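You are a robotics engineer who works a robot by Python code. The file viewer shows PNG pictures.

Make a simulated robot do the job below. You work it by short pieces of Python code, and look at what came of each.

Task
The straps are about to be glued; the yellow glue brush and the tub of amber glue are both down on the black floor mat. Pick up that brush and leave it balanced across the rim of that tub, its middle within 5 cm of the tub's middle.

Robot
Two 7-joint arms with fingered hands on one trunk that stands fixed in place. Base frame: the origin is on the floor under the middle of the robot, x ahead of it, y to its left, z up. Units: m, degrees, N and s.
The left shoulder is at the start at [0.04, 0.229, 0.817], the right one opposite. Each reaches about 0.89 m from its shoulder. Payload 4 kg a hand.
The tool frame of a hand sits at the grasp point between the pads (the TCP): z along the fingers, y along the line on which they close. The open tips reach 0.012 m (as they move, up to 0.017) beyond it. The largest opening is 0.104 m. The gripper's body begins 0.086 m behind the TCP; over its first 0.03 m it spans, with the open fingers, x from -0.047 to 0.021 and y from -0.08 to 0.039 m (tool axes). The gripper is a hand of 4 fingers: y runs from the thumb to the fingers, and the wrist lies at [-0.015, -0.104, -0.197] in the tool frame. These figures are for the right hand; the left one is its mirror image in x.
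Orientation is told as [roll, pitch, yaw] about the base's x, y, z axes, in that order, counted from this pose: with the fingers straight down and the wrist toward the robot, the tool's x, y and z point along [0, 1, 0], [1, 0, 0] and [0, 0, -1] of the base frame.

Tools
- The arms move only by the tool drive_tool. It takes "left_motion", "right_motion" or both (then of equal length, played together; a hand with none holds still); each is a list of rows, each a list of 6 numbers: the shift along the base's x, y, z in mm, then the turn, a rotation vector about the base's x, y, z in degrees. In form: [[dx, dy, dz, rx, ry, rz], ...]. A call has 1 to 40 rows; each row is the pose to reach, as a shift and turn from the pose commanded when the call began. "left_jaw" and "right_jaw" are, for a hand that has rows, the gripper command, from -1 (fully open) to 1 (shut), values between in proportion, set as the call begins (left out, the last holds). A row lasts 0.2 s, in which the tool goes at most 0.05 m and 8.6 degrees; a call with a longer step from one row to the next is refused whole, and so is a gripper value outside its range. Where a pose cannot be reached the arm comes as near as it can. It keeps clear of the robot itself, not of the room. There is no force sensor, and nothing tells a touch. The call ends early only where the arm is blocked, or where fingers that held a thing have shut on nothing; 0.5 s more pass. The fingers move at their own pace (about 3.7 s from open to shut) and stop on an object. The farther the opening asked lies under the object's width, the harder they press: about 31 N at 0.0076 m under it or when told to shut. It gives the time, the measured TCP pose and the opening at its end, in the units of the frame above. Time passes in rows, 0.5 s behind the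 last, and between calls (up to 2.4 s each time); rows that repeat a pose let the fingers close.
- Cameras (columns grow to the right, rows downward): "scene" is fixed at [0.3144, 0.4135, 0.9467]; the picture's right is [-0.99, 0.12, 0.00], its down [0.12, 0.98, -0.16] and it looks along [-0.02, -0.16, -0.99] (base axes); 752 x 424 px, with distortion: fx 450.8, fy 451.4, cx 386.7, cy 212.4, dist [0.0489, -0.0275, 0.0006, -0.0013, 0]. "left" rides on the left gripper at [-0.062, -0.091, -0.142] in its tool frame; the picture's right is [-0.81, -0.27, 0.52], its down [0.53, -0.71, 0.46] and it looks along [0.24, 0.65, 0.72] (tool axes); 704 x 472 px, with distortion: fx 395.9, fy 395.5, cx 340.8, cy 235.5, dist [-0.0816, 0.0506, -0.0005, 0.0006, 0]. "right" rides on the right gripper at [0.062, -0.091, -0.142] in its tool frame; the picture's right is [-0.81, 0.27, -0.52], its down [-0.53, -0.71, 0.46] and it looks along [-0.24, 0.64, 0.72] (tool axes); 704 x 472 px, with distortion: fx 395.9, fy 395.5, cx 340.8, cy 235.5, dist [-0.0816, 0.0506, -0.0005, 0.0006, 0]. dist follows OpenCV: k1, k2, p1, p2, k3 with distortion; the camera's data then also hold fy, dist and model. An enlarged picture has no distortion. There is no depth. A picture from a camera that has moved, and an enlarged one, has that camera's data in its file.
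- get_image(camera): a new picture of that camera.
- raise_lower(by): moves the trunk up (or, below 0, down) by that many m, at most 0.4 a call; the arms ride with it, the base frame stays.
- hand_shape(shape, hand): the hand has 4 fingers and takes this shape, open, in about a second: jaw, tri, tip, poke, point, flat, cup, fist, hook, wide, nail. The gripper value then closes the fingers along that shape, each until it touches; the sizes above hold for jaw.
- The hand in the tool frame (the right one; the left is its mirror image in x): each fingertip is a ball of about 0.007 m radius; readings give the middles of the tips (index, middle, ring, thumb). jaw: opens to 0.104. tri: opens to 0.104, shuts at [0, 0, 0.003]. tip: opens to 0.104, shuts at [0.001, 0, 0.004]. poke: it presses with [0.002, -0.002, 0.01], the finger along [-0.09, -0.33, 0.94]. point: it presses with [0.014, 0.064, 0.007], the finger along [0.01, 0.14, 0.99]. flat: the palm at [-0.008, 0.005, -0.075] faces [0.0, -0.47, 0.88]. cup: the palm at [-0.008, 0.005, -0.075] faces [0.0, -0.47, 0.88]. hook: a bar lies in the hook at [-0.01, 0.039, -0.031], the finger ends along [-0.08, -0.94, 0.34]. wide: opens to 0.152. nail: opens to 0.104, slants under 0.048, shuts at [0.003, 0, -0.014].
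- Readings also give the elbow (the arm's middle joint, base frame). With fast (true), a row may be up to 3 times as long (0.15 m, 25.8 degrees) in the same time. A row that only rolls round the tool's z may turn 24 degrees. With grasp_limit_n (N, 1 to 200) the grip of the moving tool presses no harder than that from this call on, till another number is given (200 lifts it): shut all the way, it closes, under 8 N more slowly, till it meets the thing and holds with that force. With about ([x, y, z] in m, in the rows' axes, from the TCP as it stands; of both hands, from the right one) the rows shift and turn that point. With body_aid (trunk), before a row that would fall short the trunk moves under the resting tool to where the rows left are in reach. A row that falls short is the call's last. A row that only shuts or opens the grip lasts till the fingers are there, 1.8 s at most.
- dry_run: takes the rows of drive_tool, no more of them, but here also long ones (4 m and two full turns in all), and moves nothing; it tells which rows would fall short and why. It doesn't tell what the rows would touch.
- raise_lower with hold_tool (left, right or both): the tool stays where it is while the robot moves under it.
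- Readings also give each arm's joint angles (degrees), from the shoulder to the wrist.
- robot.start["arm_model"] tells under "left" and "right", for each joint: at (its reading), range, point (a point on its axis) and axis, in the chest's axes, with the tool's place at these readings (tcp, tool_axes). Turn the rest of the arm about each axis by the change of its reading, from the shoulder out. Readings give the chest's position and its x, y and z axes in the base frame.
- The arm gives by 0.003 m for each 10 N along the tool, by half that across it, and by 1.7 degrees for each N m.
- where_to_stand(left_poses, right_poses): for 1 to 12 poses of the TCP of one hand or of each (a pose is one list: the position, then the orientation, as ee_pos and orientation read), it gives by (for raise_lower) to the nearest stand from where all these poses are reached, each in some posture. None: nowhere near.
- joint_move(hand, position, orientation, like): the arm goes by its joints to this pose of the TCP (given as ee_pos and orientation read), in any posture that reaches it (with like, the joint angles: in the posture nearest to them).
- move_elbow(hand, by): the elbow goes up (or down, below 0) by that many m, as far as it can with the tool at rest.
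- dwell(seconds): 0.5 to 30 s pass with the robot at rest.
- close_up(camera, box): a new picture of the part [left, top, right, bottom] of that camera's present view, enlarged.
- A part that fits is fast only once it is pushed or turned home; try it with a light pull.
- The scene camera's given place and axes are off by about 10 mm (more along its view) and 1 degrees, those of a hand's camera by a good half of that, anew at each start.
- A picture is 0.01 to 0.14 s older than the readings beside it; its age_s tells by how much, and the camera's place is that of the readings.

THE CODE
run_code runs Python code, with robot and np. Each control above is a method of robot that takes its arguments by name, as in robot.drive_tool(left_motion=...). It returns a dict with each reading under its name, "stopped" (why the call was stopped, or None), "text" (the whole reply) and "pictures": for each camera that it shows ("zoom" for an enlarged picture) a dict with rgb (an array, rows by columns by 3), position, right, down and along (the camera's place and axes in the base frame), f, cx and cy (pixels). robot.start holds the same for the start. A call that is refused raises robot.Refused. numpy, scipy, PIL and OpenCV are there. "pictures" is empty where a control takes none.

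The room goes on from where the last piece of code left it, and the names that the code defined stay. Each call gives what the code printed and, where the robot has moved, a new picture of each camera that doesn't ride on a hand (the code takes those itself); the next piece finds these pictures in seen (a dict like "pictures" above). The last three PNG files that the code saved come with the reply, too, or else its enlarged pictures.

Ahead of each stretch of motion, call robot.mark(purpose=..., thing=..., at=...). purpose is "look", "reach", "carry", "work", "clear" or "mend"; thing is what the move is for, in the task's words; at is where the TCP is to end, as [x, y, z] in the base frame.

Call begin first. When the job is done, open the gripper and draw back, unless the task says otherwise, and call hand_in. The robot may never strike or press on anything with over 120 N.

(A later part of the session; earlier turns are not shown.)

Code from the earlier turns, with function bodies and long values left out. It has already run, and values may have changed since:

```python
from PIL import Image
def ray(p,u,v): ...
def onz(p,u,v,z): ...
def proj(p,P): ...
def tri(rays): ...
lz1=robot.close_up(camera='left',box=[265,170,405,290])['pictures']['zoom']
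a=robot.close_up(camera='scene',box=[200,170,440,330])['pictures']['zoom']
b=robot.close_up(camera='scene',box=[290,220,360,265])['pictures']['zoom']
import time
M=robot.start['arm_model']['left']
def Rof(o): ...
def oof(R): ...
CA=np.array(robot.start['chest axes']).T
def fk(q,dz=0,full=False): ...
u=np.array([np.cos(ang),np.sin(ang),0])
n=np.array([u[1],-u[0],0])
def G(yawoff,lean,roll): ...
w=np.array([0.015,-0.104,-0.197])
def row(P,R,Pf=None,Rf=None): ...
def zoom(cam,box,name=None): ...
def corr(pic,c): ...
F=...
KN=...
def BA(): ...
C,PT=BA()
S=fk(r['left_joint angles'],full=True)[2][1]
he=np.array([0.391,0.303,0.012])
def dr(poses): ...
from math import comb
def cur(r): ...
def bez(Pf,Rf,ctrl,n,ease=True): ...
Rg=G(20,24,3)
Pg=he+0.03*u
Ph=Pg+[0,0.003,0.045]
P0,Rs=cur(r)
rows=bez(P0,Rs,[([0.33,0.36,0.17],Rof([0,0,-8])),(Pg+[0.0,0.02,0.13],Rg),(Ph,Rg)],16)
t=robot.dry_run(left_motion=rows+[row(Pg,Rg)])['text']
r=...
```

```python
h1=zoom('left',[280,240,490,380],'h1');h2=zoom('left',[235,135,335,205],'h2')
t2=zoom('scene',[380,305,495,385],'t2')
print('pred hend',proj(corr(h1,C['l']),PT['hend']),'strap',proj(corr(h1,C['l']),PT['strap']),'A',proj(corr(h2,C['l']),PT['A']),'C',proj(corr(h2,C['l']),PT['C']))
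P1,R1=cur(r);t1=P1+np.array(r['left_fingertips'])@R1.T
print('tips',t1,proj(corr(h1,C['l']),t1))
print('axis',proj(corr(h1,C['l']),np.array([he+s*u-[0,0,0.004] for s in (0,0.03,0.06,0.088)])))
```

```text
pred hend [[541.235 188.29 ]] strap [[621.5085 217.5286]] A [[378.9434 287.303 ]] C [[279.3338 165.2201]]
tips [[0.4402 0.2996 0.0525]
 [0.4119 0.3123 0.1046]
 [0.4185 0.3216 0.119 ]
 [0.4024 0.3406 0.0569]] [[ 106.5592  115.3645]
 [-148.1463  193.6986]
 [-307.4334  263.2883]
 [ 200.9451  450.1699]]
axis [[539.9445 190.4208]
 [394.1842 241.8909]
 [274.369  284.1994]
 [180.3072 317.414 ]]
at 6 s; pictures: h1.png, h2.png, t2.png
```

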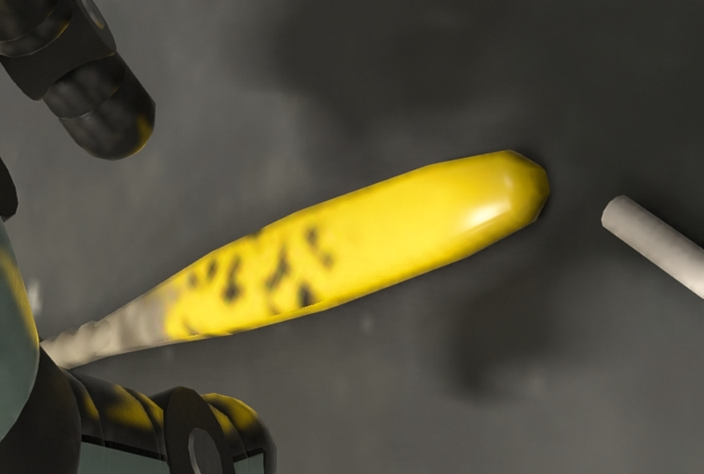

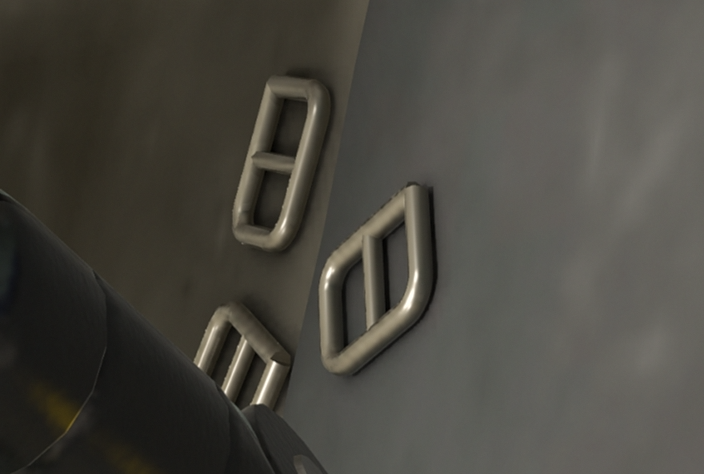

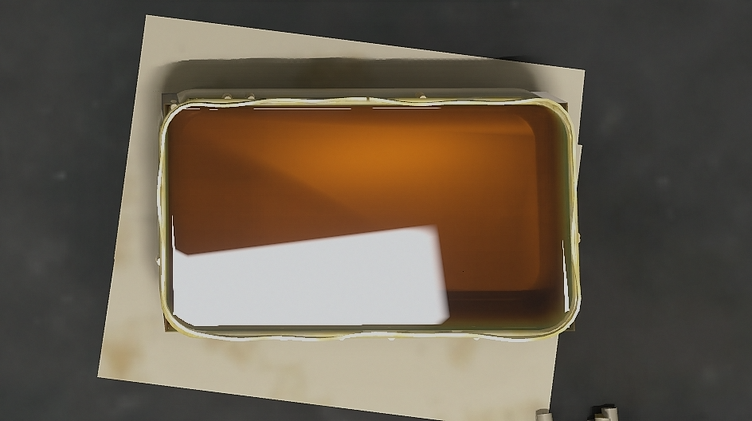

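```python
F['A'][2].append(('l',h2,374,280,.7));F['C'][2].append(('l',h2,277,162,1.));F['strap'][2].append(('l',h1,613,211,1.));F['hend'][2].append(('l',h1,538,188,2.))
F['spot']=(None,0,[('s',b,383,264,.4),('l',lz1,359,290,.8),('l',h1,306,296,1)])
F['spot2']=(None,0,[('s',b,296,281,.4),('l',lz1,334,245,.8),('l',h1,232,292,1)])
F['spot3']=(None,0,[('s',b,380,214,.4),('l',lz1,388,270,.8),('l',h1,312,237,1)])
F['spot4']=(None,0,[('s',b,309,231,.5),('l',lz1,371,233,1),('l',h1,252,235,1.5)])
KN.append(('l',h1,110,114,1.5,t1[0]))
C,PT=BA()
ch=corr(h1,C['l']);cb=corr(b,C['s'])
for k in ('hend','spot','spot2','spot3','spot4'):print(k,(PT[k]-he)@u,(PT[k]-he)@n,PT[k][2])
for pic,prs in ((ch,[((378,185),(413,281)),((290,215),(322,311))]),(cb,[((425,161),(464,223)),((345,203),(384,275))])):
    for A_,B_ in prs:
        A3=onz(pic,*A_,0.008);B3=onz(pic,*B_,0.008);m=(A3+B3)/2;d_=np.array(pic['position'])-m
        print('s',(m-he)@u,'n',(m-he)@n,'width on plane',(A3-B3)@n,'view angle',np.degrees(np.arctan2(d_@n,d_[2])))
```

```text
A [0.5682 0.2159 0.0045] [-0.  -0.1  0.8  0.1  0.9  0.5  0.   0.3]
B [0.6107 0.2239 0.002 ] [ 0.2  0.2 -0.8  0.2 -2.6 -0.5]
C [0.607  0.1918 0.0017] [-0.1  0.2  0.  -0.4  0.3 -0.5 -0.1  0. ]
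strap [0.3788 0.3047 0.0064] [-0.5  0.  -0.2 -0.1  0.4 -0. ]
hend [0.3916 0.3025 0.0072] [ 0.1  0.1 -0.6  0.1 -0.  -0.3]
sheet [ 0.629  -0.0679  0.0011] [-0.1  0.3  0.3  0.4]
bolt [0.2633 0.1365 0.1957] [-0.   0.1  0.  -0. ]
tubc [0.3071 0.4864 0.0536] [ 0.6  0.2  0.1 -0.6]
s1 [0.265  0.3197 0.0114] [ 0.1  0.  -0.1  0.1]
s2 [0.2494 0.3139 0.0122] [ 0.1  0.  -0.1  0.1]
s3 [0.279  0.3385 0.007 ] [-0.1  0.2 -0.1 -0.1]
s5 [0.2041 0.3122 0.0068] [-0.1  0.1 -0.1 -0.1]
spot [0.4339 0.326  0.0115] [-0.1 -0.5  0.1 -0.3  0.1  0.6]
spot2 [0.4529 0.3281 0.0121] [ 0.1  0.2  0.1 -0.2 -0.  -0. ]
spot3 [0.4332 0.3157 0.0124] [ 0.1  0.1  0.1 -0.1 -0.   0. ]
spot4 [0.4492 0.3172 0.0117] [-0.1 -0.1 -0.5  0.1  0.3 -0.2]
l [0.1 0.7]
l [-0.1 -0.5]
l [-0.  -0.4]
r [-0.1 -0.1]
r [-0.5 -0.3]
s [0.5 0.2]
s [ 0.  -0.2]
l [-0.9  0.1]
{'s': array([-0.0094, -0.0081,  0.0015,  0.0026, -0.0002,  0.0161]), 'l': array([ 0.0069,  0.0022,  0.0039,  0.0063, -0.0028, -0.0077]), 'r': array([-0.0034,  0.0157, -0.0063, -0.0006, -0.0012,  0.0131])} [0.0057 0.006  0.0053 0.0055 0.0053 0.0035 0.0046 0.0033 0.0064 0.0011
 0.0014 0.0021]
hend 0.00039710103841222904 0.0006465542461640152 0.007159754236455599
spot 0.048377631923390924 -0.005242773648689928 0.01152609471964037
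spot2 0.06674588604146674 -7.233317109858677e-05 0.01207152079088778
spot3 0.043923258369342605 0.004032372186689815 0.012357668506343768
spot4 0.05932895517274699 0.008620347244164212 0.011698904329534266
s 0.0290823600821207 n 0.0012080389472210722 width on plane 0.016902718712738914 view angle -16.21003734725658
s 0.05088578405115221 n 0.0016373917050976055 width on plane 0.017947535991717594 view angle -16.352691186697637
s 0.02967789659057378 n 0.0023282160312668426 width on plane 0.016190095684646424 view angle -8.157292589239074
s 0.049832361082508506 n 0.0016921696318501838 width on plane 0.018103562366484586 view angle -8.118594298032965
at 6 s; pictures: none, as the robot has not moved
```

```python
P0,Rs=cur(r)
def grasp(s,yo,l,ro,z=0.0095):
    R=G(yo,l,ro);c=he+s*u+0.0015*n;c[2]=z
    return c-0.0038*R[:,2],R
for s in (0.02,0.025,0.03):
  for ro in (-2,0):
    for yo in (15,20,25):
      for l in (22,26):
        P,R=grasp(s,yo,l,ro,0.0085)
        print(s,ro,yo,l,np.linalg.norm(P+R@w-S).round(4),dr([(P+[0,0,0.015],R),(P,R)])[:100])
```

```text
0.02 -2 15 22 0.6641 every row is in reach
0.02 -2 15 26 0.6629 every row is in reach
0.02 -2 20 22 0.6606 every row is in reach
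0.02 -2 20 26 0.6597 every row is in reach
0.02 -2 25 22 0.6575 every row is in reach
0.02 -2 25 26 0.657 every row is in reach
0.02 0 15 22 0.6612 every row is in reach
0.02 0 15 26 0.66 every row is in reach
0.02 0 20 22 0.658 every row is in reach
0.02 0 20 26 0.6571 every row is in reach
0.02 0 25 22 0.6552 every row is in reach
0.02 0 25 26 0.6546 every row is in reach
0.025 -2 15 22 0.6662 row 2 (row 2: the arm is stretched; short by 0.004 m and 0.0 degrees; no clear posture reaches the l
0.025 -2 15 26 0.665 every row is in reach
0.025 -2 20 22 0.6627 every row is in reach
0.025 -2 20 26 0.6617 every row is in reach
0.025 -2 25 22 0.6596 every row is in reach
0.025 -2 25 26 0.659 every row is in reach
0.025 0 15 22 0.6634 every row is in reach
0.025 0 15 26 0.6621 every row is in reach
0.025 0 20 22 0.6601 every row is in reach
0.025 0 20 26 0.6591 every row is in reach
0.025 0 25 22 0.6573 every row is in reach
0.025 0 25 26 0.6566 every row is in reach
0.03 -2 15 22 0.6684 row 2 (row 2: the arm is stretched; short by 0.006 m and 0.0 degrees; no clear posture reaches the l
0.03 -2 15 26 0.6671 row 2 (row 2: the arm is stretched; short by 0.005 m and 0.0 degrees; no clear posture reaches the l
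0.03 -2 20 22 0.6648 every row is in reach
0.03 -2 20 26 0.6638 every row is in reach
0.03 -2 25 22 0.6617 every row is in reach
0.03 -2 25 26 0.661 every row is in reach
0.03 0 15 22 0.6656 row 2 (row 2: the arm is stretched; short by 0.003 m and 0.0 degrees; no clear posture reaches the l
0.03 0 15 26 0.6642 every row is in reach
0.03 0 20 22 0.6623 every row is in reach
0.03 0 20 26 0.6612 every row is in reach
0.03 0 25 22 0.6594 every row is in reach
0.03 0 25 26 0.6587 every row is in reach
at 6 s; pictures: scene
```

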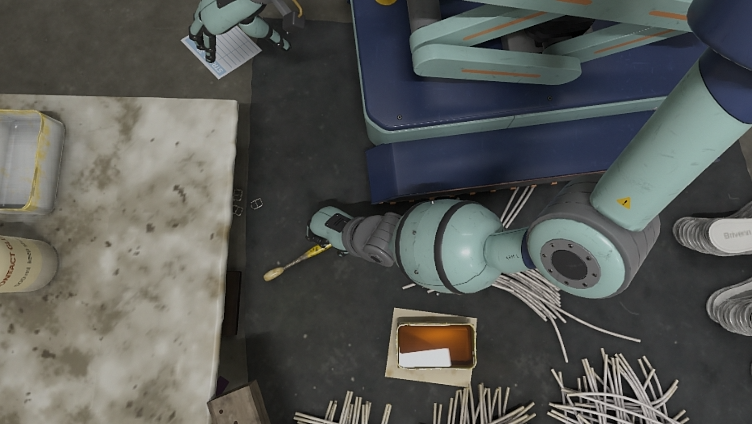

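```python
Pg,Rg=grasp(0.027,23,26,-1,0.0098)
print(Pg,oof(Rg),'cam',Pg+Rg@[-0.062,-0.091,-0.142])
rows=bez(P0,Rs,[(Pg+[0,0,0.02],Rg),(Pg,Rg)],7)
t=robot.dry_run(left_motion=rows)['text'];print(t)
if t.startswith('every'):
    robot.mark(purpose='reach',thing='yellow glue brush',at=[float(x) for x in Pg])
    r=robot.drive_tool(left_motion=rows,left_jaw=0.35)
    def show(r):
        print(r['stopped'],r['time'],*[(k,v) for k,v in r.items() if k.startswith('left')],r['chest position'],sep='\n')
        P,R=cur(r);print('tips',(P+np.array(r['left_fingertips'])@R.T)[[0,3]])
    show(r);r2=r
    l2=robot.get_image(camera='left')['pictures']['left'];Image.fromarray(l2['rgb']).save('l2.png')
    g1=zoom('left',[250,240,460,380],'g1')
```

```text
[0.4154 0.3106 0.0132] [ 26.  -1. -45.] cam [0.2664 0.2927 0.1121]
max step 9.8 1.5
every row is in reach
left fingertips at the last pose, as now bent (base frame): [[0.435, 0.292, 0.008], [0.401, 0.305, 0.057], [0.406, 0.315, 0.071], [0.394, 0.332, 0.008]]
None
8.2
('left_ee_pos', [0.4133, 0.3089, 0.0137])
('left_orientation', [26.2, -0.5, -44.8])
('left_width', 0.0355)
('left_shape', 'tip')
('left_fingertips', [[-0.0003, 0.0188, 0.0024], [0.0087, -0.0037, -0.0492], [0.0248, -0.0069, -0.0571], [0.002, -0.0264, 0.0014]])
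('left_joint angles', [13.4, 18.7, -47.3, 26.9, 15.5, 15.8, -16.1])
('left_elbow', [0.1391, 0.3172, 0.4746])
("left joints allow a turn about the tool's z of", [40.0, 0.0])
[0.0098, -0.0067, 0.7959]
tips [[0.4272 0.2962 0.0116]
 [0.3963 0.3292 0.0131]]
at 8 s; pictures: scene, l2.png, g1.png
```

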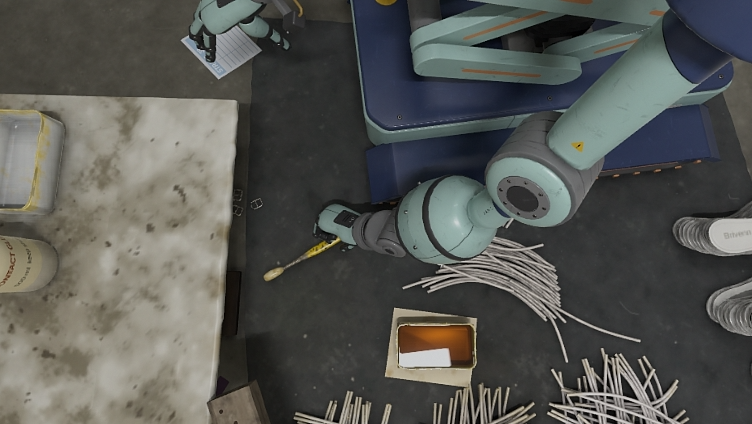

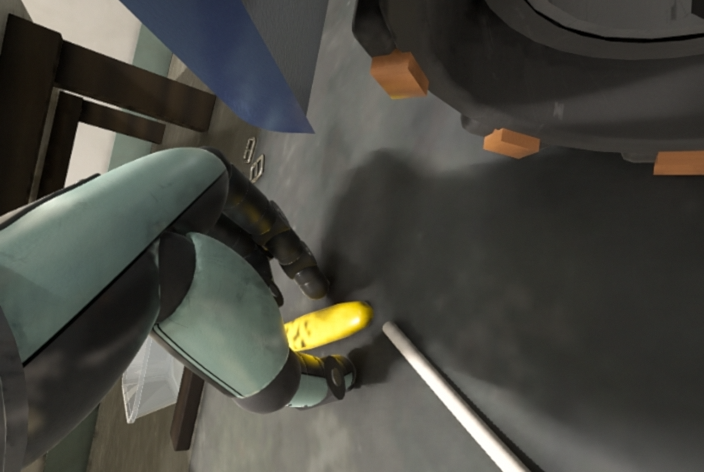

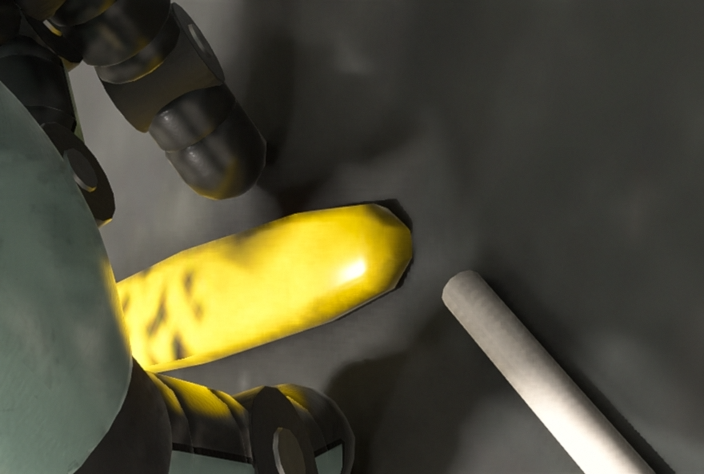

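```python
cg=corr(g1,C['l'])
print('pred',proj(cg,np.array([PT[k] for k in ('hend','strap','spot','spot3')])))
robot.mark(purpose='reach',thing='yellow glue brush',at=r['left_ee_pos'])
r=robot.drive_tool(left_motion=[[0,0,0,0,0,0]],left_jaw=1,grasp_limit_n=15);show(r)
g2=zoom('left',[250,240,460,380],'g2');s2=zoom('scene',[245,205,365,295],'s2')
```

```text
pred [[387.2441 261.3095]
 [453.2316 300.6586]
 [175.4673 360.1196]
 [183.8285 292.9729]]
None
8.9
('left_ee_pos', [0.4142, 0.3108, 0.0136])
('left_orientation', [26.6, -0.6, -44.8])
('left_width', 0.0233)
('left_shape', 'tip')
('left_fingertips', [[-0.0019, 0.0077, 0.0002], [0.0077, -0.0048, -0.0558], [0.0244, -0.0057, -0.0629], [0.004, -0.0197, 0.0029]])
('left_joint angles', [13.9, 18.4, -47.9, 25.1, 15.3, 17.2, -15.5])
('left_elbow', [0.1403, 0.3136, 0.4764])
("left joints allow a turn about the tool's z of", [40.0, 0.0])
[0.0101, -0.0065, 0.7959]
tips [[0.4185 0.3042 0.0127]
 [0.4037 0.3281 0.0126]]
at 9 s; pictures: scene, g2.png, s2.png
```

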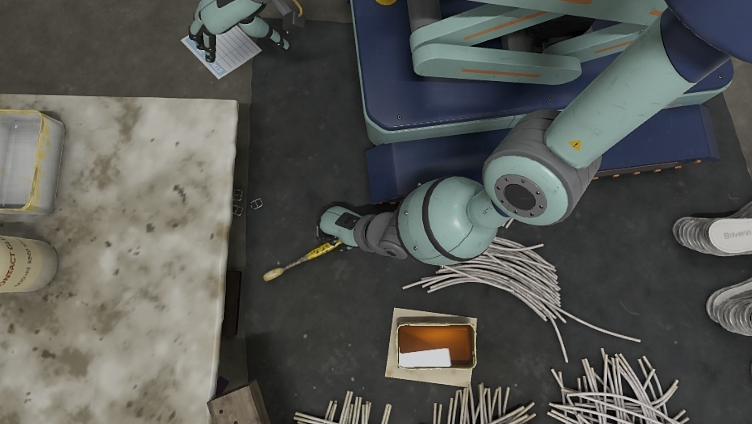

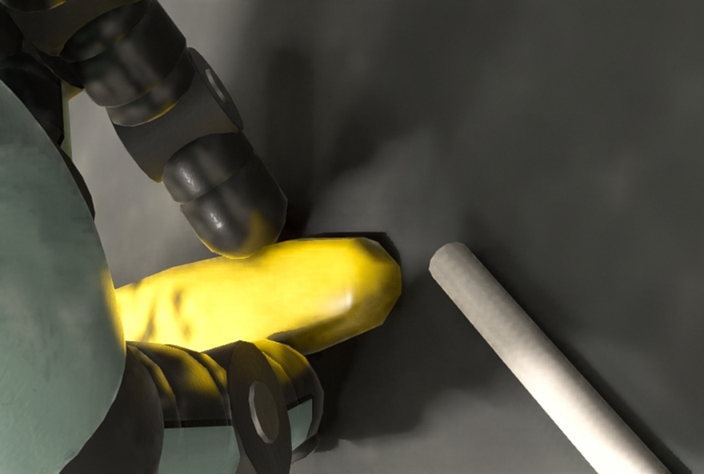

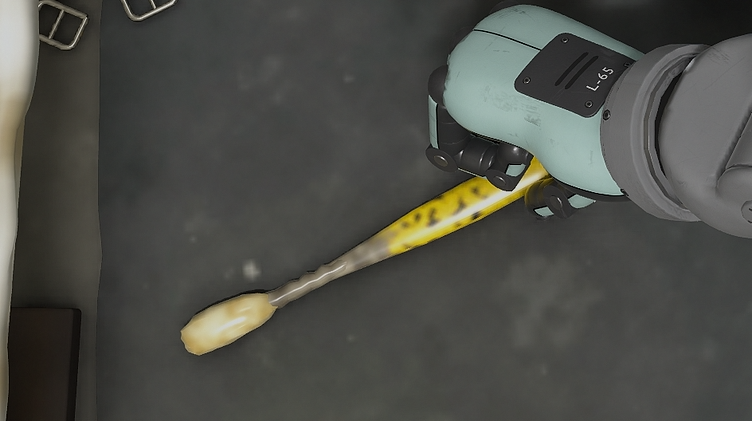

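```python
r3=r;P0,Rs=cur(r)
rows=[[0,0,1,0,0,0],[0,0,3,0,0,0],[0,1,7,0,0,0],[0,2,13,0,0,0],[-1,4,21,0,0,0],[-2,7,29,0,0,0],[-3,9,36,0,0,0],[-3,10,40,0,0,0]]
t=robot.dry_run(left_motion=rows)['text'];print(t)
if t.startswith('every'):
    robot.mark(purpose='carry',thing='yellow glue brush',at=[0.232,0.47,0.075])
    r=robot.drive_tool(left_motion=rows);show(r);r4=r
    g3=zoom('left',[250,240,460,380],'g3');s3=zoom('scene',[245,205,365,295],'s3')
    l3=robot.get_image(camera='left')['pictures']['left'];Image.fromarray(l3['rgb']).save('l3.png')
```

```text
every row is in reach
left fingertips at the last pose, as now bent (base frame): [[0.414, 0.314, 0.05], [0.395, 0.311, 0.105], [0.402, 0.322, 0.118], [0.399, 0.338, 0.051]]
stopped in row 8 (left hand): the held thing left the tool; the commanded pose is now the measured one
10.8
('left_ee_pos', [0.4104, 0.3201, 0.0516])
('left_orientation', [26.2, -1.1, -45.0])
('left_width', 0.0026)
('left_shape', 'tip')
('left_fingertips', [[-0.0009, 0.008, 0.0047], [0.0081, -0.0037, -0.0475], [0.0256, -0.0073, -0.055], [0.0, -0.0078, 0.0025]])
('left_joint angles', [4.7, 27.7, -40.7, 50.5, 15.8, 4.6, -18.4])
('left_elbow', [0.0938, 0.3734, 0.4832])
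("left joints allow a turn about the tool's z of", [110.0, -10.0])
[0.0098, -0.006, 0.7961]
tips [[0.417  0.3153 0.0471]
 [0.4057 0.3264 0.0492]]
at 11 s; pictures: scene, g3.png, s3.png, l3.png
```

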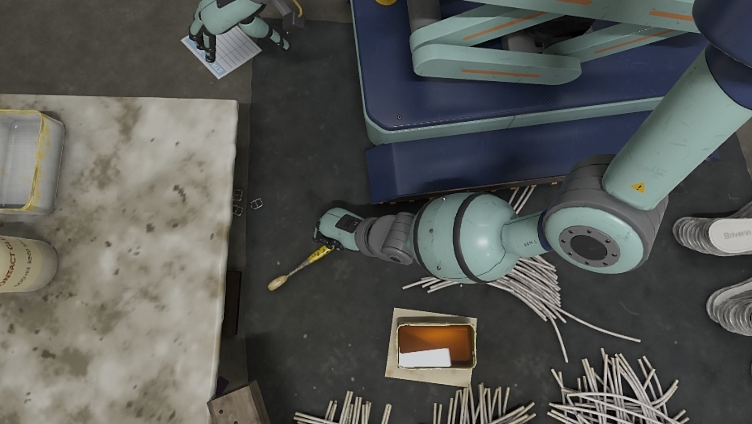

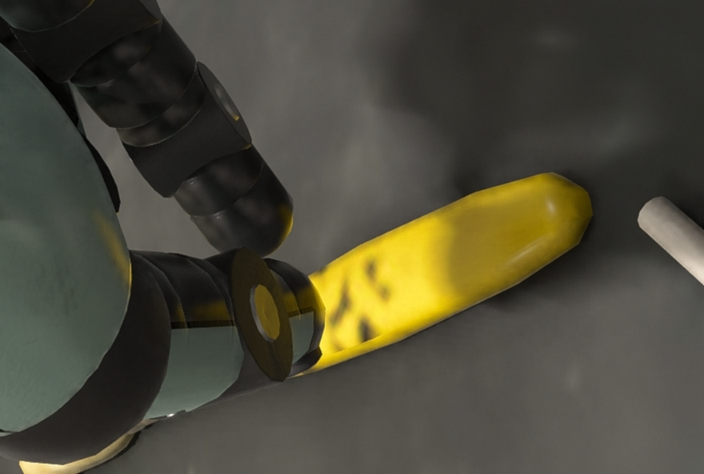

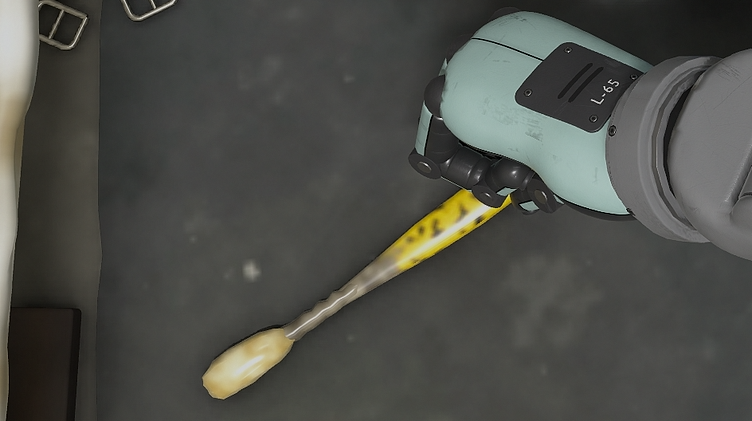

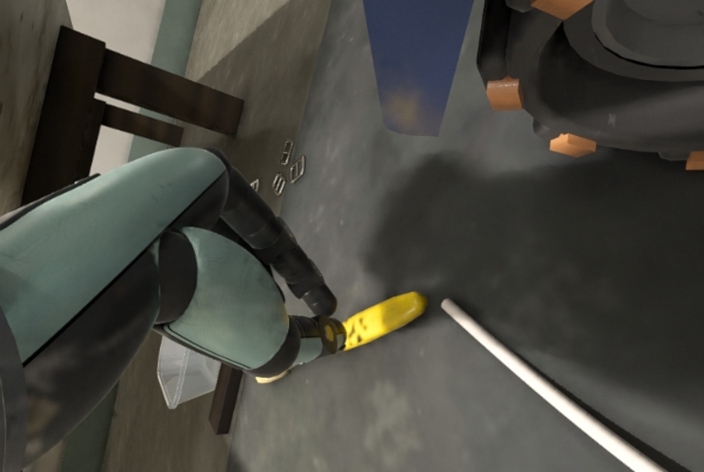

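```python
c3=corr(s3,C['s']);cg3=corr(g3,C['l']);ca=corr(a,C['s'])
E=onz(cg3,580,207,0.0072);H=onz(c3,207,389,0.009);print('E',E,'H',H,np.degrees(np.arctan2(*(H-E)[1::-1])),np.linalg.norm(H-E))
for A_,B_ in [((470,196),(510,288)),((380,236),(425,330))]:
    print((onz(cg3,*A_,0.0072)+onz(cg3,*B_,0.0072))/2)
print('spot',onz(cg3,367,328,0.0115),onz(c3,478,220,0.0115))
print('long strap',[onz(ca,uu,vv,0.006)[:2] for uu,vv in [(459,171),(490,183),(520,192),(560,200),(600,203)]])
print('other ends',[onz(ca,uu,vv,0.006)[:2] for uu,vv in [(592,311),(643,307),(657,321),(678,230),(678,270)]])
ct=corr(t2,C['s'])
print('paper',[onz(ct,uu,vv,0.003)[:2] for uu,vv in [(146,15),(98,376),(585,70)]])
# nail grasp candidates
def GG(yaw,l,ro=0): return G(yaw+68,l,ro)
S=np.array(r['chest position'])+CA@np.array(M['point'][1]);print(S)
for Ex,Ey in [(0.365,0.33),(0.35,0.337),(0.335,0.343),(0.335,0.355)]:
  for phi in (70,80,90):
    uu=np.array([np.cos(np.radians(phi)),np.sin(np.radians(phi)),0]);c=np.array([Ex,Ey,0.0105])+0.068*uu
    print(Ex,Ey,phi,[(l,np.linalg.norm(c+GG(phi-90,l)@(w+[0.003,0,0.014])-S).round(4).item()) for l in (0,5,10,15,20)])
for yaw in (-50,-45,-40):
    c=np.array([E[0],E[1],0.0105])+0.024*(H-E)/np.linalg.norm(H-E)
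    print(yaw,[(l,np.linalg.norm(c+GG(yaw,l,-1)@(w-[0,0,0.0038])-S).round(4).item()) for l in (12,15,18,21,24)])
```

```text
E [0.3916 0.3051 0.0072] H [0.5557 0.3924 0.009 ] 28.01335587423711 0.18582224644006498
[0.41   0.3133 0.0072]
[0.4303 0.3238 0.0072]
spot [0.4322 0.3324 0.0115] [0.432  0.3343 0.0115]
long strap [array([0.3778, 0.3052]), array([0.3548, 0.3175]), array([0.3324, 0.3273]), array([0.3022, 0.3372]), array([0.2717, 0.3433])]
other ends [array([0.2882, 0.4247]), array([0.249 , 0.4264]), array([0.2398, 0.4381]), array([0.2144, 0.3713]), array([0.2186, 0.4017])]
paper [array([0.3103, 0.4608]), array([0.3441, 0.589 ]), array([0.1482, 0.5008])]
[0.0392 0.2287 0.795 ]
0.365 0.33 70 [(0, 0.6895), (5, 0.6821), (10, 0.6763), (15, 0.672), (20, 0.6694)]
0.365 0.33 80 [(0, 0.6784), (5, 0.6721), (10, 0.6673), (15, 0.6642), (20, 0.6628)]
0.365 0.33 90 [(0, 0.6679), (5, 0.6628), (10, 0.6593), (15, 0.6575), (20, 0.6574)]
0.35 0.337 70 [(0, 0.6863), (5, 0.6789), (10, 0.6729), (15, 0.6686), (20, 0.666)]
0.35 0.337 80 [(0, 0.6754), (5, 0.669), (10, 0.6641), (15, 0.6609), (20, 0.6593)]
0.35 0.337 90 [(0, 0.6651), (5, 0.6598), (10, 0.6561), (15, 0.6541), (20, 0.6538)]
0.335 0.343 70 [(0, 0.6832), (5, 0.6757), (10, 0.6697), (15, 0.6653), (20, 0.6627)]
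0.335 0.343 80 [(0, 0.6725), (5, 0.666), (10, 0.661), (15, 0.6577), (20, 0.6561)]
0.335 0.343 90 [(0, 0.6623), (5, 0.6569), (10, 0.653), (15, 0.6509), (20, 0.6505)]
0.335 0.355 70 [(0, 0.6873), (5, 0.6796), (10, 0.6734), (15, 0.6688), (20, 0.6659)]
0.335 0.355 80 [(0, 0.6765), (5, 0.6697), (10, 0.6644), (15, 0.6609), (20, 0.659)]
0.335 0.355 90 [(0, 0.6661), (5, 0.6603), (10, 0.6562), (15, 0.6538), (20, 0.6531)]
-50 [(12, 0.6693), (15, 0.6659), (18, 0.6632), (21, 0.6613), (24, 0.66)]
-45 [(12, 0.6652), (15, 0.6621), (18, 0.6597), (21, 0.658), (24, 0.6569)]
-40 [(12, 0.6615), (15, 0.6587), (18, 0.6565), (21, 0.6551), (24, 0.6544)]
at 11 s; pictures: none, as the robot has not moved
```

```python
P0,Rs=cur(r)
def tp(c,yaw,l,ro=-2.0):
    R=GG(yaw,l,ro);return np.array(c)-0.0038*R[:,2],R
cA=np.array([0.4125,0.3152,0.0119]);cM=np.array([0.403,0.364,0.0122]);cB=np.array([0.350,0.360,0.0120])
def drag(N=20,y1=14,l1=-2):
    out=[]
    for i in range(1,N+1):
        t=i/N;t=t*t*(3-2*t)
        out.append(tp((1-t)**2*cA+2*t*(1-t)*cM+t*t*cB,-46+(y1+46)*t,20+(l1-20)*t))
    return out
PA,RA=tp(cA,-46,20);print(PA,np.linalg.norm(PA+RA@w-S))
for y1,l1 in [(14,-2),(14,3),(14,8),(22,-2)]:
    D=drag(20,y1,l1);print(y1,l1,max(np.linalg.norm(P+R@w-S) for P,R in D),D[-1][0]+D[-1][1]@[-0.062,-0.091,-0.142],dr([(PA,RA)]+D))
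```

```text
[0.4115 0.3144 0.0155] 0.6589617384318587
14 -2 0.6588335003671275 [0.2705 0.2816 0.1566] every row is in reach
14 3 0.6588135201904757 [0.2738 0.2693 0.1511] row 15, 16, 17, 18, 19, 20, 21 (row 15: the arm would meet the robot's body; short by 0.003 m and 3.0 degrees; no clear posture reaches the last pose from here)
14 8 0.6587936432247896 [0.2769 0.2576 0.1445] row 13, 14, 15, 16, 17, 18, 19, 20, 21 (row 13: the arm would meet the robot's body; short by 0.004 m and 3.0 degrees; no clear posture reaches the last pose from here)
22 -2 0.6587943457679635 [0.2822 0.2713 0.1566] row 15, 16, 17, 18, 19, 20, 21 (row 15: the arm would meet the robot's body; short by 0.005 m and 4.0 degrees; no clear posture reaches the last pose from here)
at 11 s; pictures: scene
```

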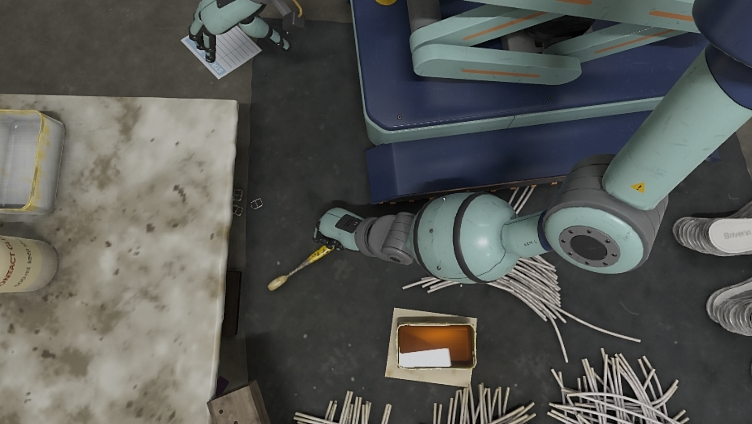

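```python
rows=bez(P0,Rs,[(PA+[0,0,0.03],RA),(PA,RA)],8)
robot.mark(purpose='mend',thing='yellow glue brush',at=[float(x) for x in PA])
r=robot.drive_tool(left_motion=rows,left_jaw=0.45);show(r);r5=r
g4=zoom('left',[250,240,460,380],'g4')
print('pred',proj(corr(g4,C['l']),np.array([E,PT['strap']])))
```

```text
max step 7.8 1.6
None
12.9
('left_ee_pos', [0.4144, 0.3127, 0.0167])
('left_orientation', [20.2, -1.5, -46.0])
('left_width', 0.0283)
('left_shape', 'tip')
('left_fingertips', [[0.0001, 0.0198, 0.0037], [0.0087, -0.0025, -0.0476], [0.0256, -0.0073, -0.055], [-0.0007, -0.0241, 0.0037]])
('left_joint angles', [18.6, 21.9, -66.2, 24.4, 19.5, 19.5, -0.1])
('left_elbow', [0.1589, 0.3324, 0.4871])
("left joints allow a turn about the tool's z of", [10.0, -10.0])
[0.0093, -0.0064, 0.7962]
tips [[0.4292 0.2993 0.0138]
 [0.3982 0.3304 0.0124]]
pred [[400.7873 239.8532]
 [474.5513 254.8541]]
at 13 s; pictures: scene, g4.png
```

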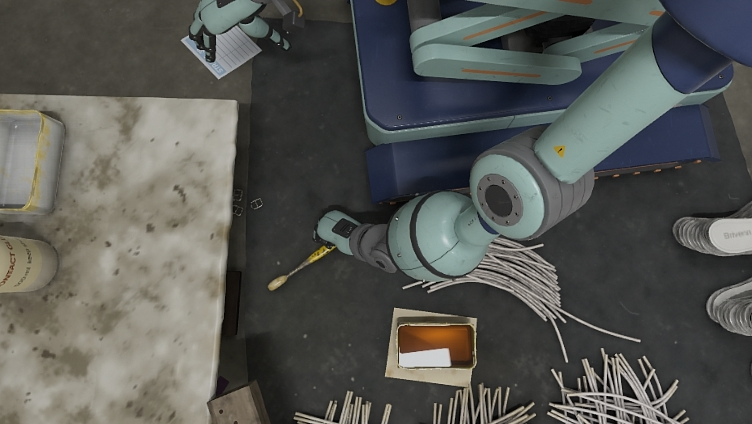

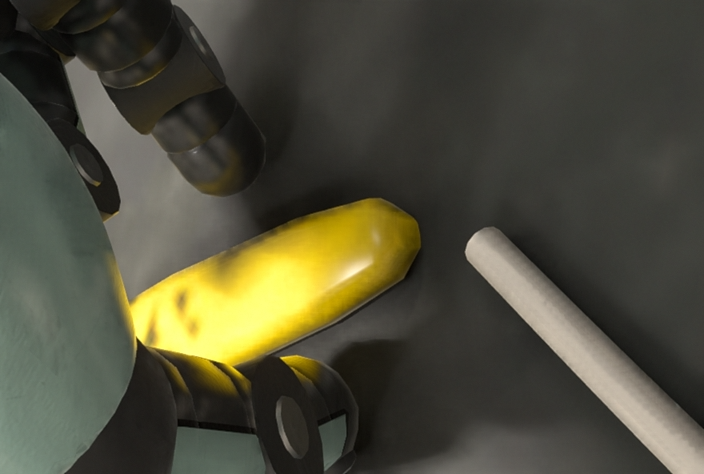

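```python
r=robot.drive_tool(left_motion=[[-0.5,0.5,-0.6,0,0,0]]*3,left_jaw=1,grasp_limit_n=8);show(r);r6=r
g5=zoom('left',[250,240,460,380],'g5');s5=zoom('scene',[245,205,365,295],'s5')
```

```text
None
15.0
('left_ee_pos', [0.4144, 0.3136, 0.0161])
('left_orientation', [20.2, -1.0, -45.7])
('left_width', 0.01)
('left_shape', 'tip')
('left_fingertips', [[-0.0024, 0.0051, 0.0046], [0.0072, -0.0029, -0.0552], [0.0242, -0.0058, -0.0629], [-0.0009, -0.0232, 0.0032]])
('left_joint angles', [18.9, 21.8, -66.6, 24.2, 19.4, 19.0, 0.6])
('left_elbow', [0.1586, 0.3314, 0.4867])
("left joints allow a turn about the tool's z of", [10.0, -10.0])
[0.0095, -0.0076, 0.7961]
tips [[0.4175 0.3094 0.011 ]
 [0.3984 0.3303 0.0124]]
at 15 s; pictures: scene, g5.png, s5.png
```

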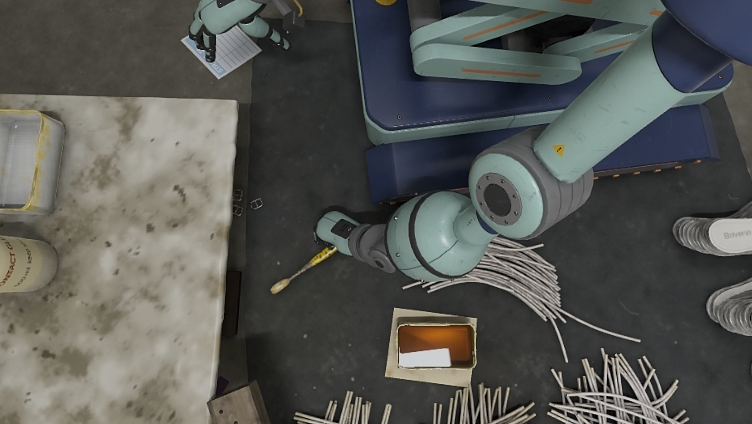

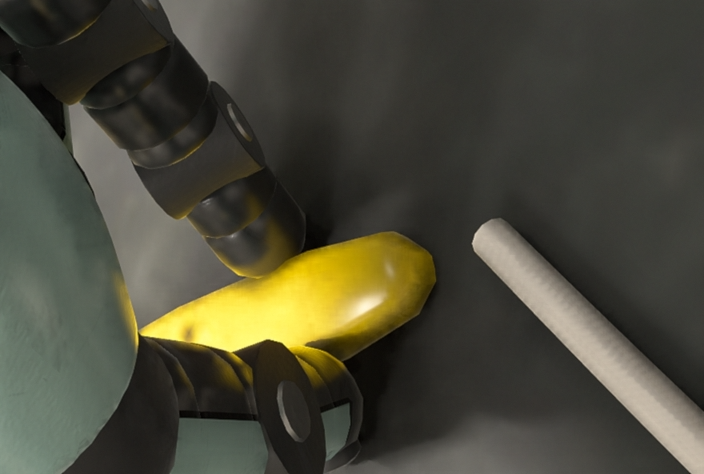

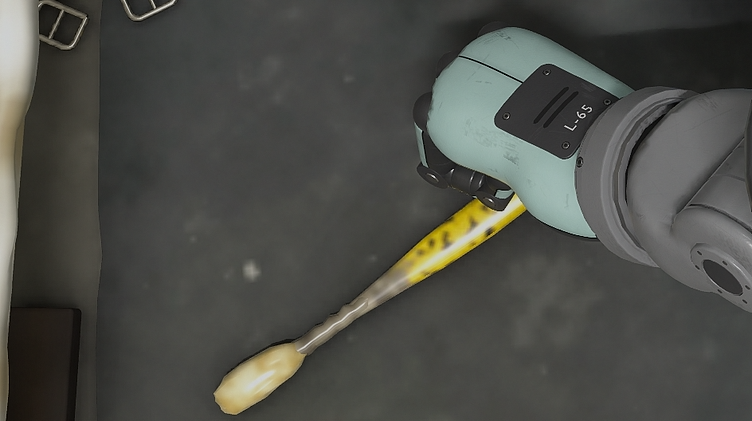

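```python
Pc=PA+np.array([0.0005,0.0,-0.0005]);Rc=RA
cA=np.array([0.413,0.3152,0.0122]);cM=np.array([0.400,0.364,0.0123]);cB=np.array([0.351,0.361,0.0121])
D=[]
N=22
for i in range(1,N+1):
    t=i/N;t=t*t*(3-2*t)
    D.append(tp((1-t)**2*cA+2*t*(1-t)*cM+t*t*cB,-46+56*t,20-23*t,min(0.5,-2+i*0.8)))
rows=[row(P,R,Pc,Rc) for P,R in D]
t=robot.dry_run(left_motion=rows)['text'];print(t)
if t.startswith('every'):
    robot.mark(purpose='mend',thing='yellow glue brush',at=[float(x) for x in D[-1][0]])
    r=robot.drive_tool(left_motion=rows);show(r);r7=r;Pc,Rc=D[-1]
    g6=zoom('left',[250,240,460,380],'g6');s6=zoom('scene',[260,220,450,350],'s6')
    l6=robot.get_image(camera='left')['pictures']['left'];Image.fromarray(l6['rgb']).save('l6.png')
```

```text
every row is in reach
left fingertips at the last pose, as now bent (base frame): [[0.355, 0.361, 0.011], [0.346, 0.372, 0.069], [0.34, 0.389, 0.076], [0.328, 0.357, 0.012]]
None
20.6
('left_ee_pos', [0.3518, 0.3612, 0.0158])
('left_orientation', [-2.8, 0.2, 9.9])
('left_width', 0.0079)
('left_shape', 'tip')
('left_fingertips', [[-0.0004, 0.0057, 0.0046], [0.0072, -0.0029, -0.0552], [0.0255, -0.0067, -0.0625], [0.0005, -0.0214, 0.0033]])
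('left_joint angles', [-2.1, 19.6, -15.3, 44.7, 27.7, -3.3, 6.5])
('left_elbow', [0.0523, 0.3355, 0.4689])
("left joints allow a turn about the tool's z of", [0.0, 0.0])
[0.0101, -0.0057, 0.7979]
tips [[0.3575 0.3616 0.0112]
 [0.3306 0.3579 0.0126]]
at 21 s; pictures: scene, g6.png, s6.png, l6.png
```

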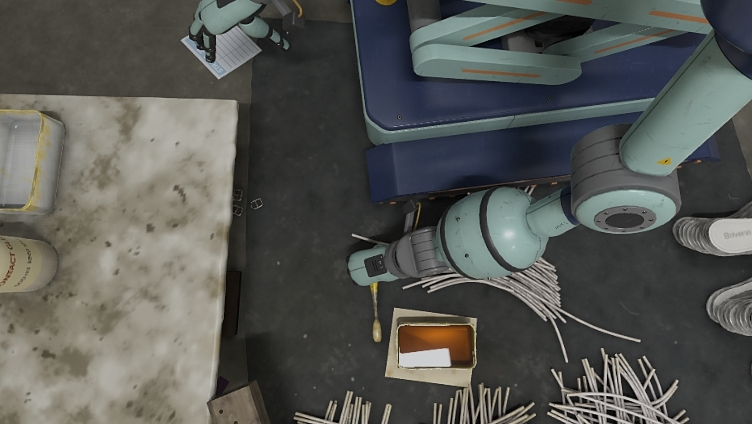

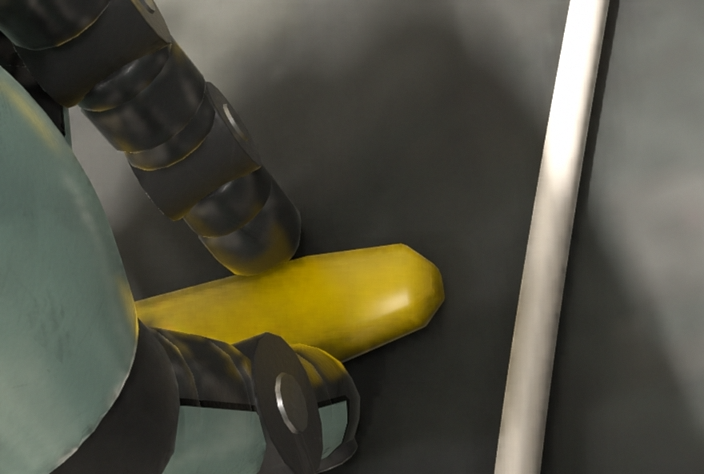

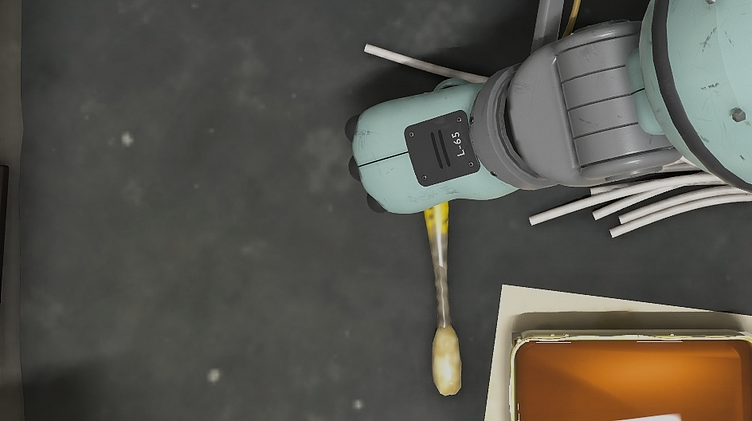

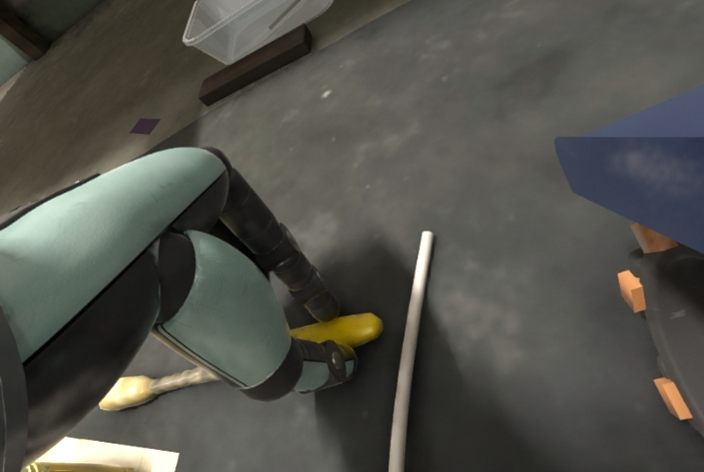

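```python
c6=corr(s6,C['s']);cg6=corr(g6,C['l']);cl6=corr(l6,C['l'])
E=onz(cg6,436,288,0.0075);H=onz(c6,448,395,0.009);print('E',E,'H',H,np.degrees(np.arctan2(*(H-E)[1::-1])),np.linalg.norm(H-E))
print('head tri',tri([ray(c6,448,395),ray(cl6,99,406)]),'neck',tri([ray(c6,445,326),ray(cl6,154,386)]),'yellow',onz(c6,438,234,0.009))
print('paper',onz(cl6,179,453,0.003),onz(c6,502,285,0.003))
ub=(H-E)/np.linalg.norm(H-E);phi=np.degrees(np.arctan2(ub[1],ub[0]))
S=np.array([0.0395,0.2285,0.7955])
for s in (0.055,0.065,0.075):
    c=E+s*ub;c[2]=0.0105
    for yo in (0,4):print(s,yo,c,[(l,np.linalg.norm(c+GG(phi-90+yo,l)@(w+[0.003,0,0.014])-S).round(4).item()) for l in (0,3,5,8,10,15)])
k1=zoom('left',[20,350,240,472],'k1')
```

```text
E [0.3393 0.3356 0.0075] H [0.3512 0.522  0.009 ] 86.35664805793765 0.18683522480056364
head tri (array([0.3489, 0.5224, 0.0116]), [0.002322181627620824, 0.0023221816276208247]) neck (array([0.3488, 0.4811, 0.007 ]), [0.0005518679899679204, 0.0005518679899680187]) yellow [0.346  0.4255 0.009 ]
paper [0.3102 0.4595 0.003 ] [0.3105 0.4612 0.003 ]
0.055 0 [0.3428 0.3905 0.0105] [(0, 0.6614), (3, 0.658), (5, 0.656), (8, 0.6535), (10, 0.6522), (15, 0.6501)]
0.055 4 [0.3428 0.3905 0.0105] [(0, 0.659), (3, 0.6558), (5, 0.654), (8, 0.6518), (10, 0.6507), (15, 0.6491)]
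0.065 0 [0.3434 0.4004 0.0105] [(0, 0.6645), (3, 0.6609), (5, 0.6588), (8, 0.6562), (10, 0.6548), (15, 0.6525)]
0.065 4 [0.3434 0.4004 0.0105] [(0, 0.6619), (3, 0.6586), (5, 0.6568), (8, 0.6545), (10, 0.6532), (15, 0.6514)]
0.075 0 [0.3441 0.4104 0.0105] [(0, 0.6677), (3, 0.664), (5, 0.6618), (8, 0.6591), (10, 0.6576), (15, 0.655)]
0.075 4 [0.3441 0.4104 0.0105] [(0, 0.6651), (3, 0.6616), (5, 0.6597), (8, 0.6572), (10, 0.6559), (15, 0.6538)]
at 21 s; pictures: k1.png
```

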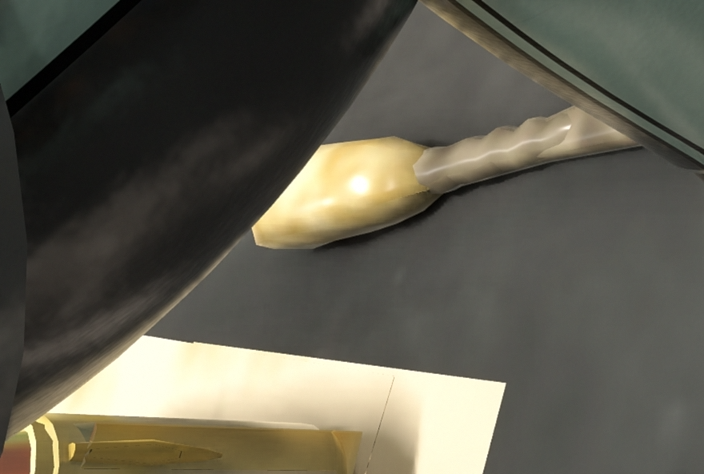

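```python
cN=E+0.063*ub;cN[2]=0.0105
RN=GG(phi-90+1.5,7,0);PN=cN+RN@np.array([0.003,0,0.014]);print(PN)
Pn_h=PN.copy();Pn_h[2]=0.036
rows=[[0]*6]*2+bez(Pc,Rc,[(Pc+[0,0,0.022],Rc),(Pn_h,RN)],6)
t=robot.dry_run(left_motion=rows+[row(PN,RN,Pc,Rc)])['text'];print(t)
if t.startswith('every'):
    robot.mark(purpose='reach',thing='yellow glue brush',at=[float(x) for x in PN])
    r=robot.drive_tool(left_motion=rows,left_jaw=0.2);Pc,Rc=Pn_h,RN;show(r)
    if r['stopped'] is None:
        r=robot.hand_shape(shape='nail',hand='left');show(r)
    r8=r
    g7=zoom('left',[250,240,520,420],'g7');s7=zoom('scene',[260,220,450,350],'s7')
    l7=robot.get_image(camera='left')['pictures']['left'];Image.fromarray(l7['rgb']).save('l7.png')
```

```text
[ 0.3435  0.4031 -0.003 ]
max step 13.2 4.9
every row is in reach
left fingertips at the last pose, as now bent (base frame): [[0.349, 0.403, -0.008], [0.34, 0.405, 0.051], [0.337, 0.421, 0.06], [0.321, 0.405, -0.008]]
None
23.6
('left_ee_pos', [0.3434, 0.403, 0.0323])
('left_orientation', [7.1, 0.1, -2.4])
('left_width', 0.0423)
('left_shape', 'tip')
('left_fingertips', [[0.0001, 0.0276, 0.0037], [0.0092, -0.003, -0.0475], [0.0249, -0.0073, -0.0565], [-0.0001, -0.0291, 0.0028]])
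('left_joint angles', [-5.2, 24.9, -17.1, 51.0, 22.1, -4.8, 1.4])
('left_elbow', [0.0411, 0.3694, 0.4807])
("left joints allow a turn about the tool's z of", [0.0, -20.0])
[0.0102, -0.0055, 0.7978]
tips [[0.371  0.4024 0.0286]
 [0.3143 0.4045 0.0296]]
None
24.5
('left_ee_pos', [0.343, 0.4039, 0.0326])
('left_orientation', [7.0, -0.1, -2.2])
('left_width', 0.102)
('left_shape', 'nail')
('left_fingertips', [[-0.0002, 0.0567, 0.0032], [0.0092, -0.003, -0.0475], [0.0249, -0.0073, -0.0565], [-0.0001, -0.0586, 0.0025]])
('left_joint angles', [-5.1, 25.1, -17.3, 50.9, 22.3, -4.7, 1.6])
('left_elbow', [0.0405, 0.3655, 0.48])
[0.0102, -0.0056, 0.7978]
tips [[0.3997 0.4019 0.0295]
 [0.2845 0.4064 0.03  ]]
at 24 s; pictures: scene, g7.png, s7.png, l7.png
```

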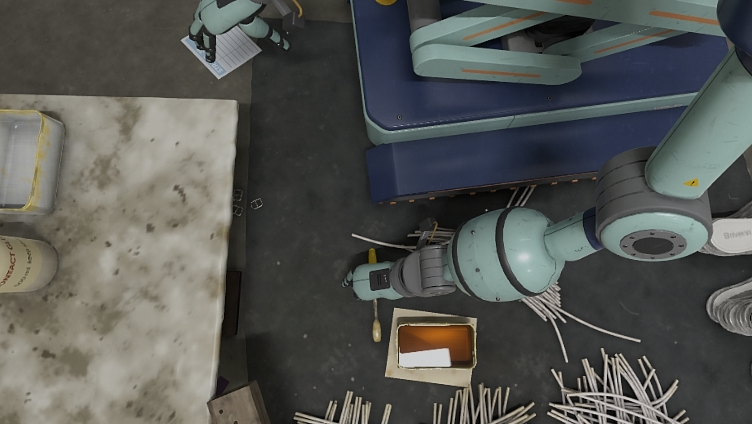

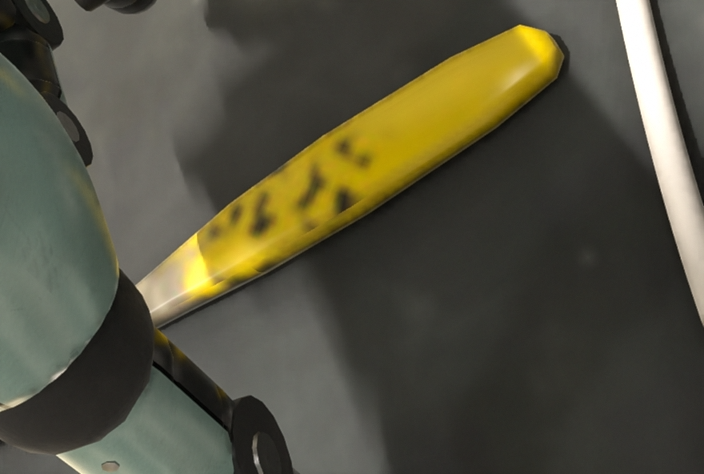

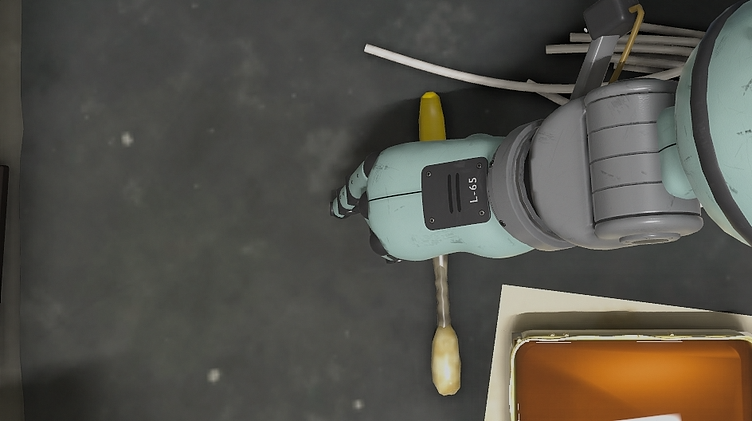

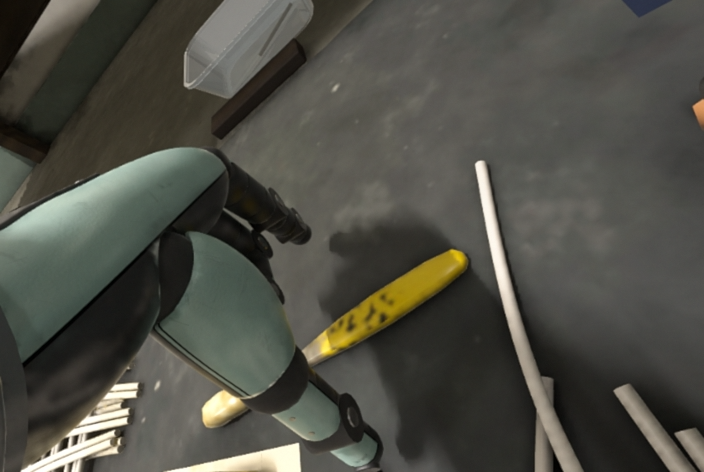

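```python
c7=corr(s7,C['s']);cg7=corr(g7,C['l'])
print('E',tri([ray(c7,430,92),ray(cg7,551,43)]),onz(cg7,551,43,0.0075),onz(c7,430,92,0.0075),'H',onz(c7,447,395,0.008))
mids=[]
for A_,B_ in [((445,61),(494,131)),((330,132),(378,207)),((250,188),(296,257)),((197,232),(228,291))]:
    A3,B3=onz(cg7,*A_,0.0078),onz(cg7,*B_,0.0078);mids.append((A3+B3)/2);print(mids[-1],A3-B3)
Pc,Rc=cur(r)
xm=np.interp(0.4,[m[1] for m in mids],[m[0] for m in mids]);cN=np.array([xm,0.400,0.0105]);print(cN)
PN=cN+RN@np.array([0.003,0,0.014]);Pm=PN.copy();Pm[2]=0.011
rows=bez(Pc,Rc,[(Pc,Rc),(Pm,RN)],13)
if abs(xm-0.3434)<0.005:
    r=robot.drive_tool(left_motion=rows,left_jaw=0.42);Pc,Rc=Pm,RN;show(r);r9=r
    g8=zoom('left',[230,240,500,420],'g8')
```

```text
E (array([0.3412, 0.3369, 0.0031]), [0.00032363399272249366, 0.0003236339927226568]) [0.3387 0.3361 0.0075] [0.3409 0.3375 0.0075] H [0.3518 0.5221 0.008 ]
[0.3399 0.3534 0.0078] [ 0.0177  0.0009 -0.    ]
[0.342  0.38   0.0078] [0.0195 0.0022 0.    ]
[0.3432 0.4004 0.0078] [0.0189 0.0038 0.    ]
[0.3442 0.4165 0.0078] [0.0155 0.0025 0.    ]
[0.3432 0.4    0.0105]
max step 3.3 0.0
None
29.1
('left_ee_pos', [0.3426, 0.4051, 0.0141])
('left_orientation', [7.0, -0.1, -2.2])
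('left_width', 0.0311)
('left_shape', 'nail')
('left_fingertips', [[-0.0021, 0.0216, -0.0145], [0.0092, -0.003, -0.0475], [0.0253, -0.0067, -0.0544], [-0.0022, -0.0234, -0.0153]])
('left_joint angles', [0.5, 24.7, -24.9, 40.0, 25.1, 1.9, 3.5])
('left_elbow', [0.0682, 0.3615, 0.4784])
("left joints allow a turn about the tool's z of", [0.0, 0.0])
[0.0102, -0.0055, 0.7978]
tips [[0.364  0.4004 0.0283]
 [0.319  0.402  0.029 ]]
at 29 s; pictures: scene, g8.png
```

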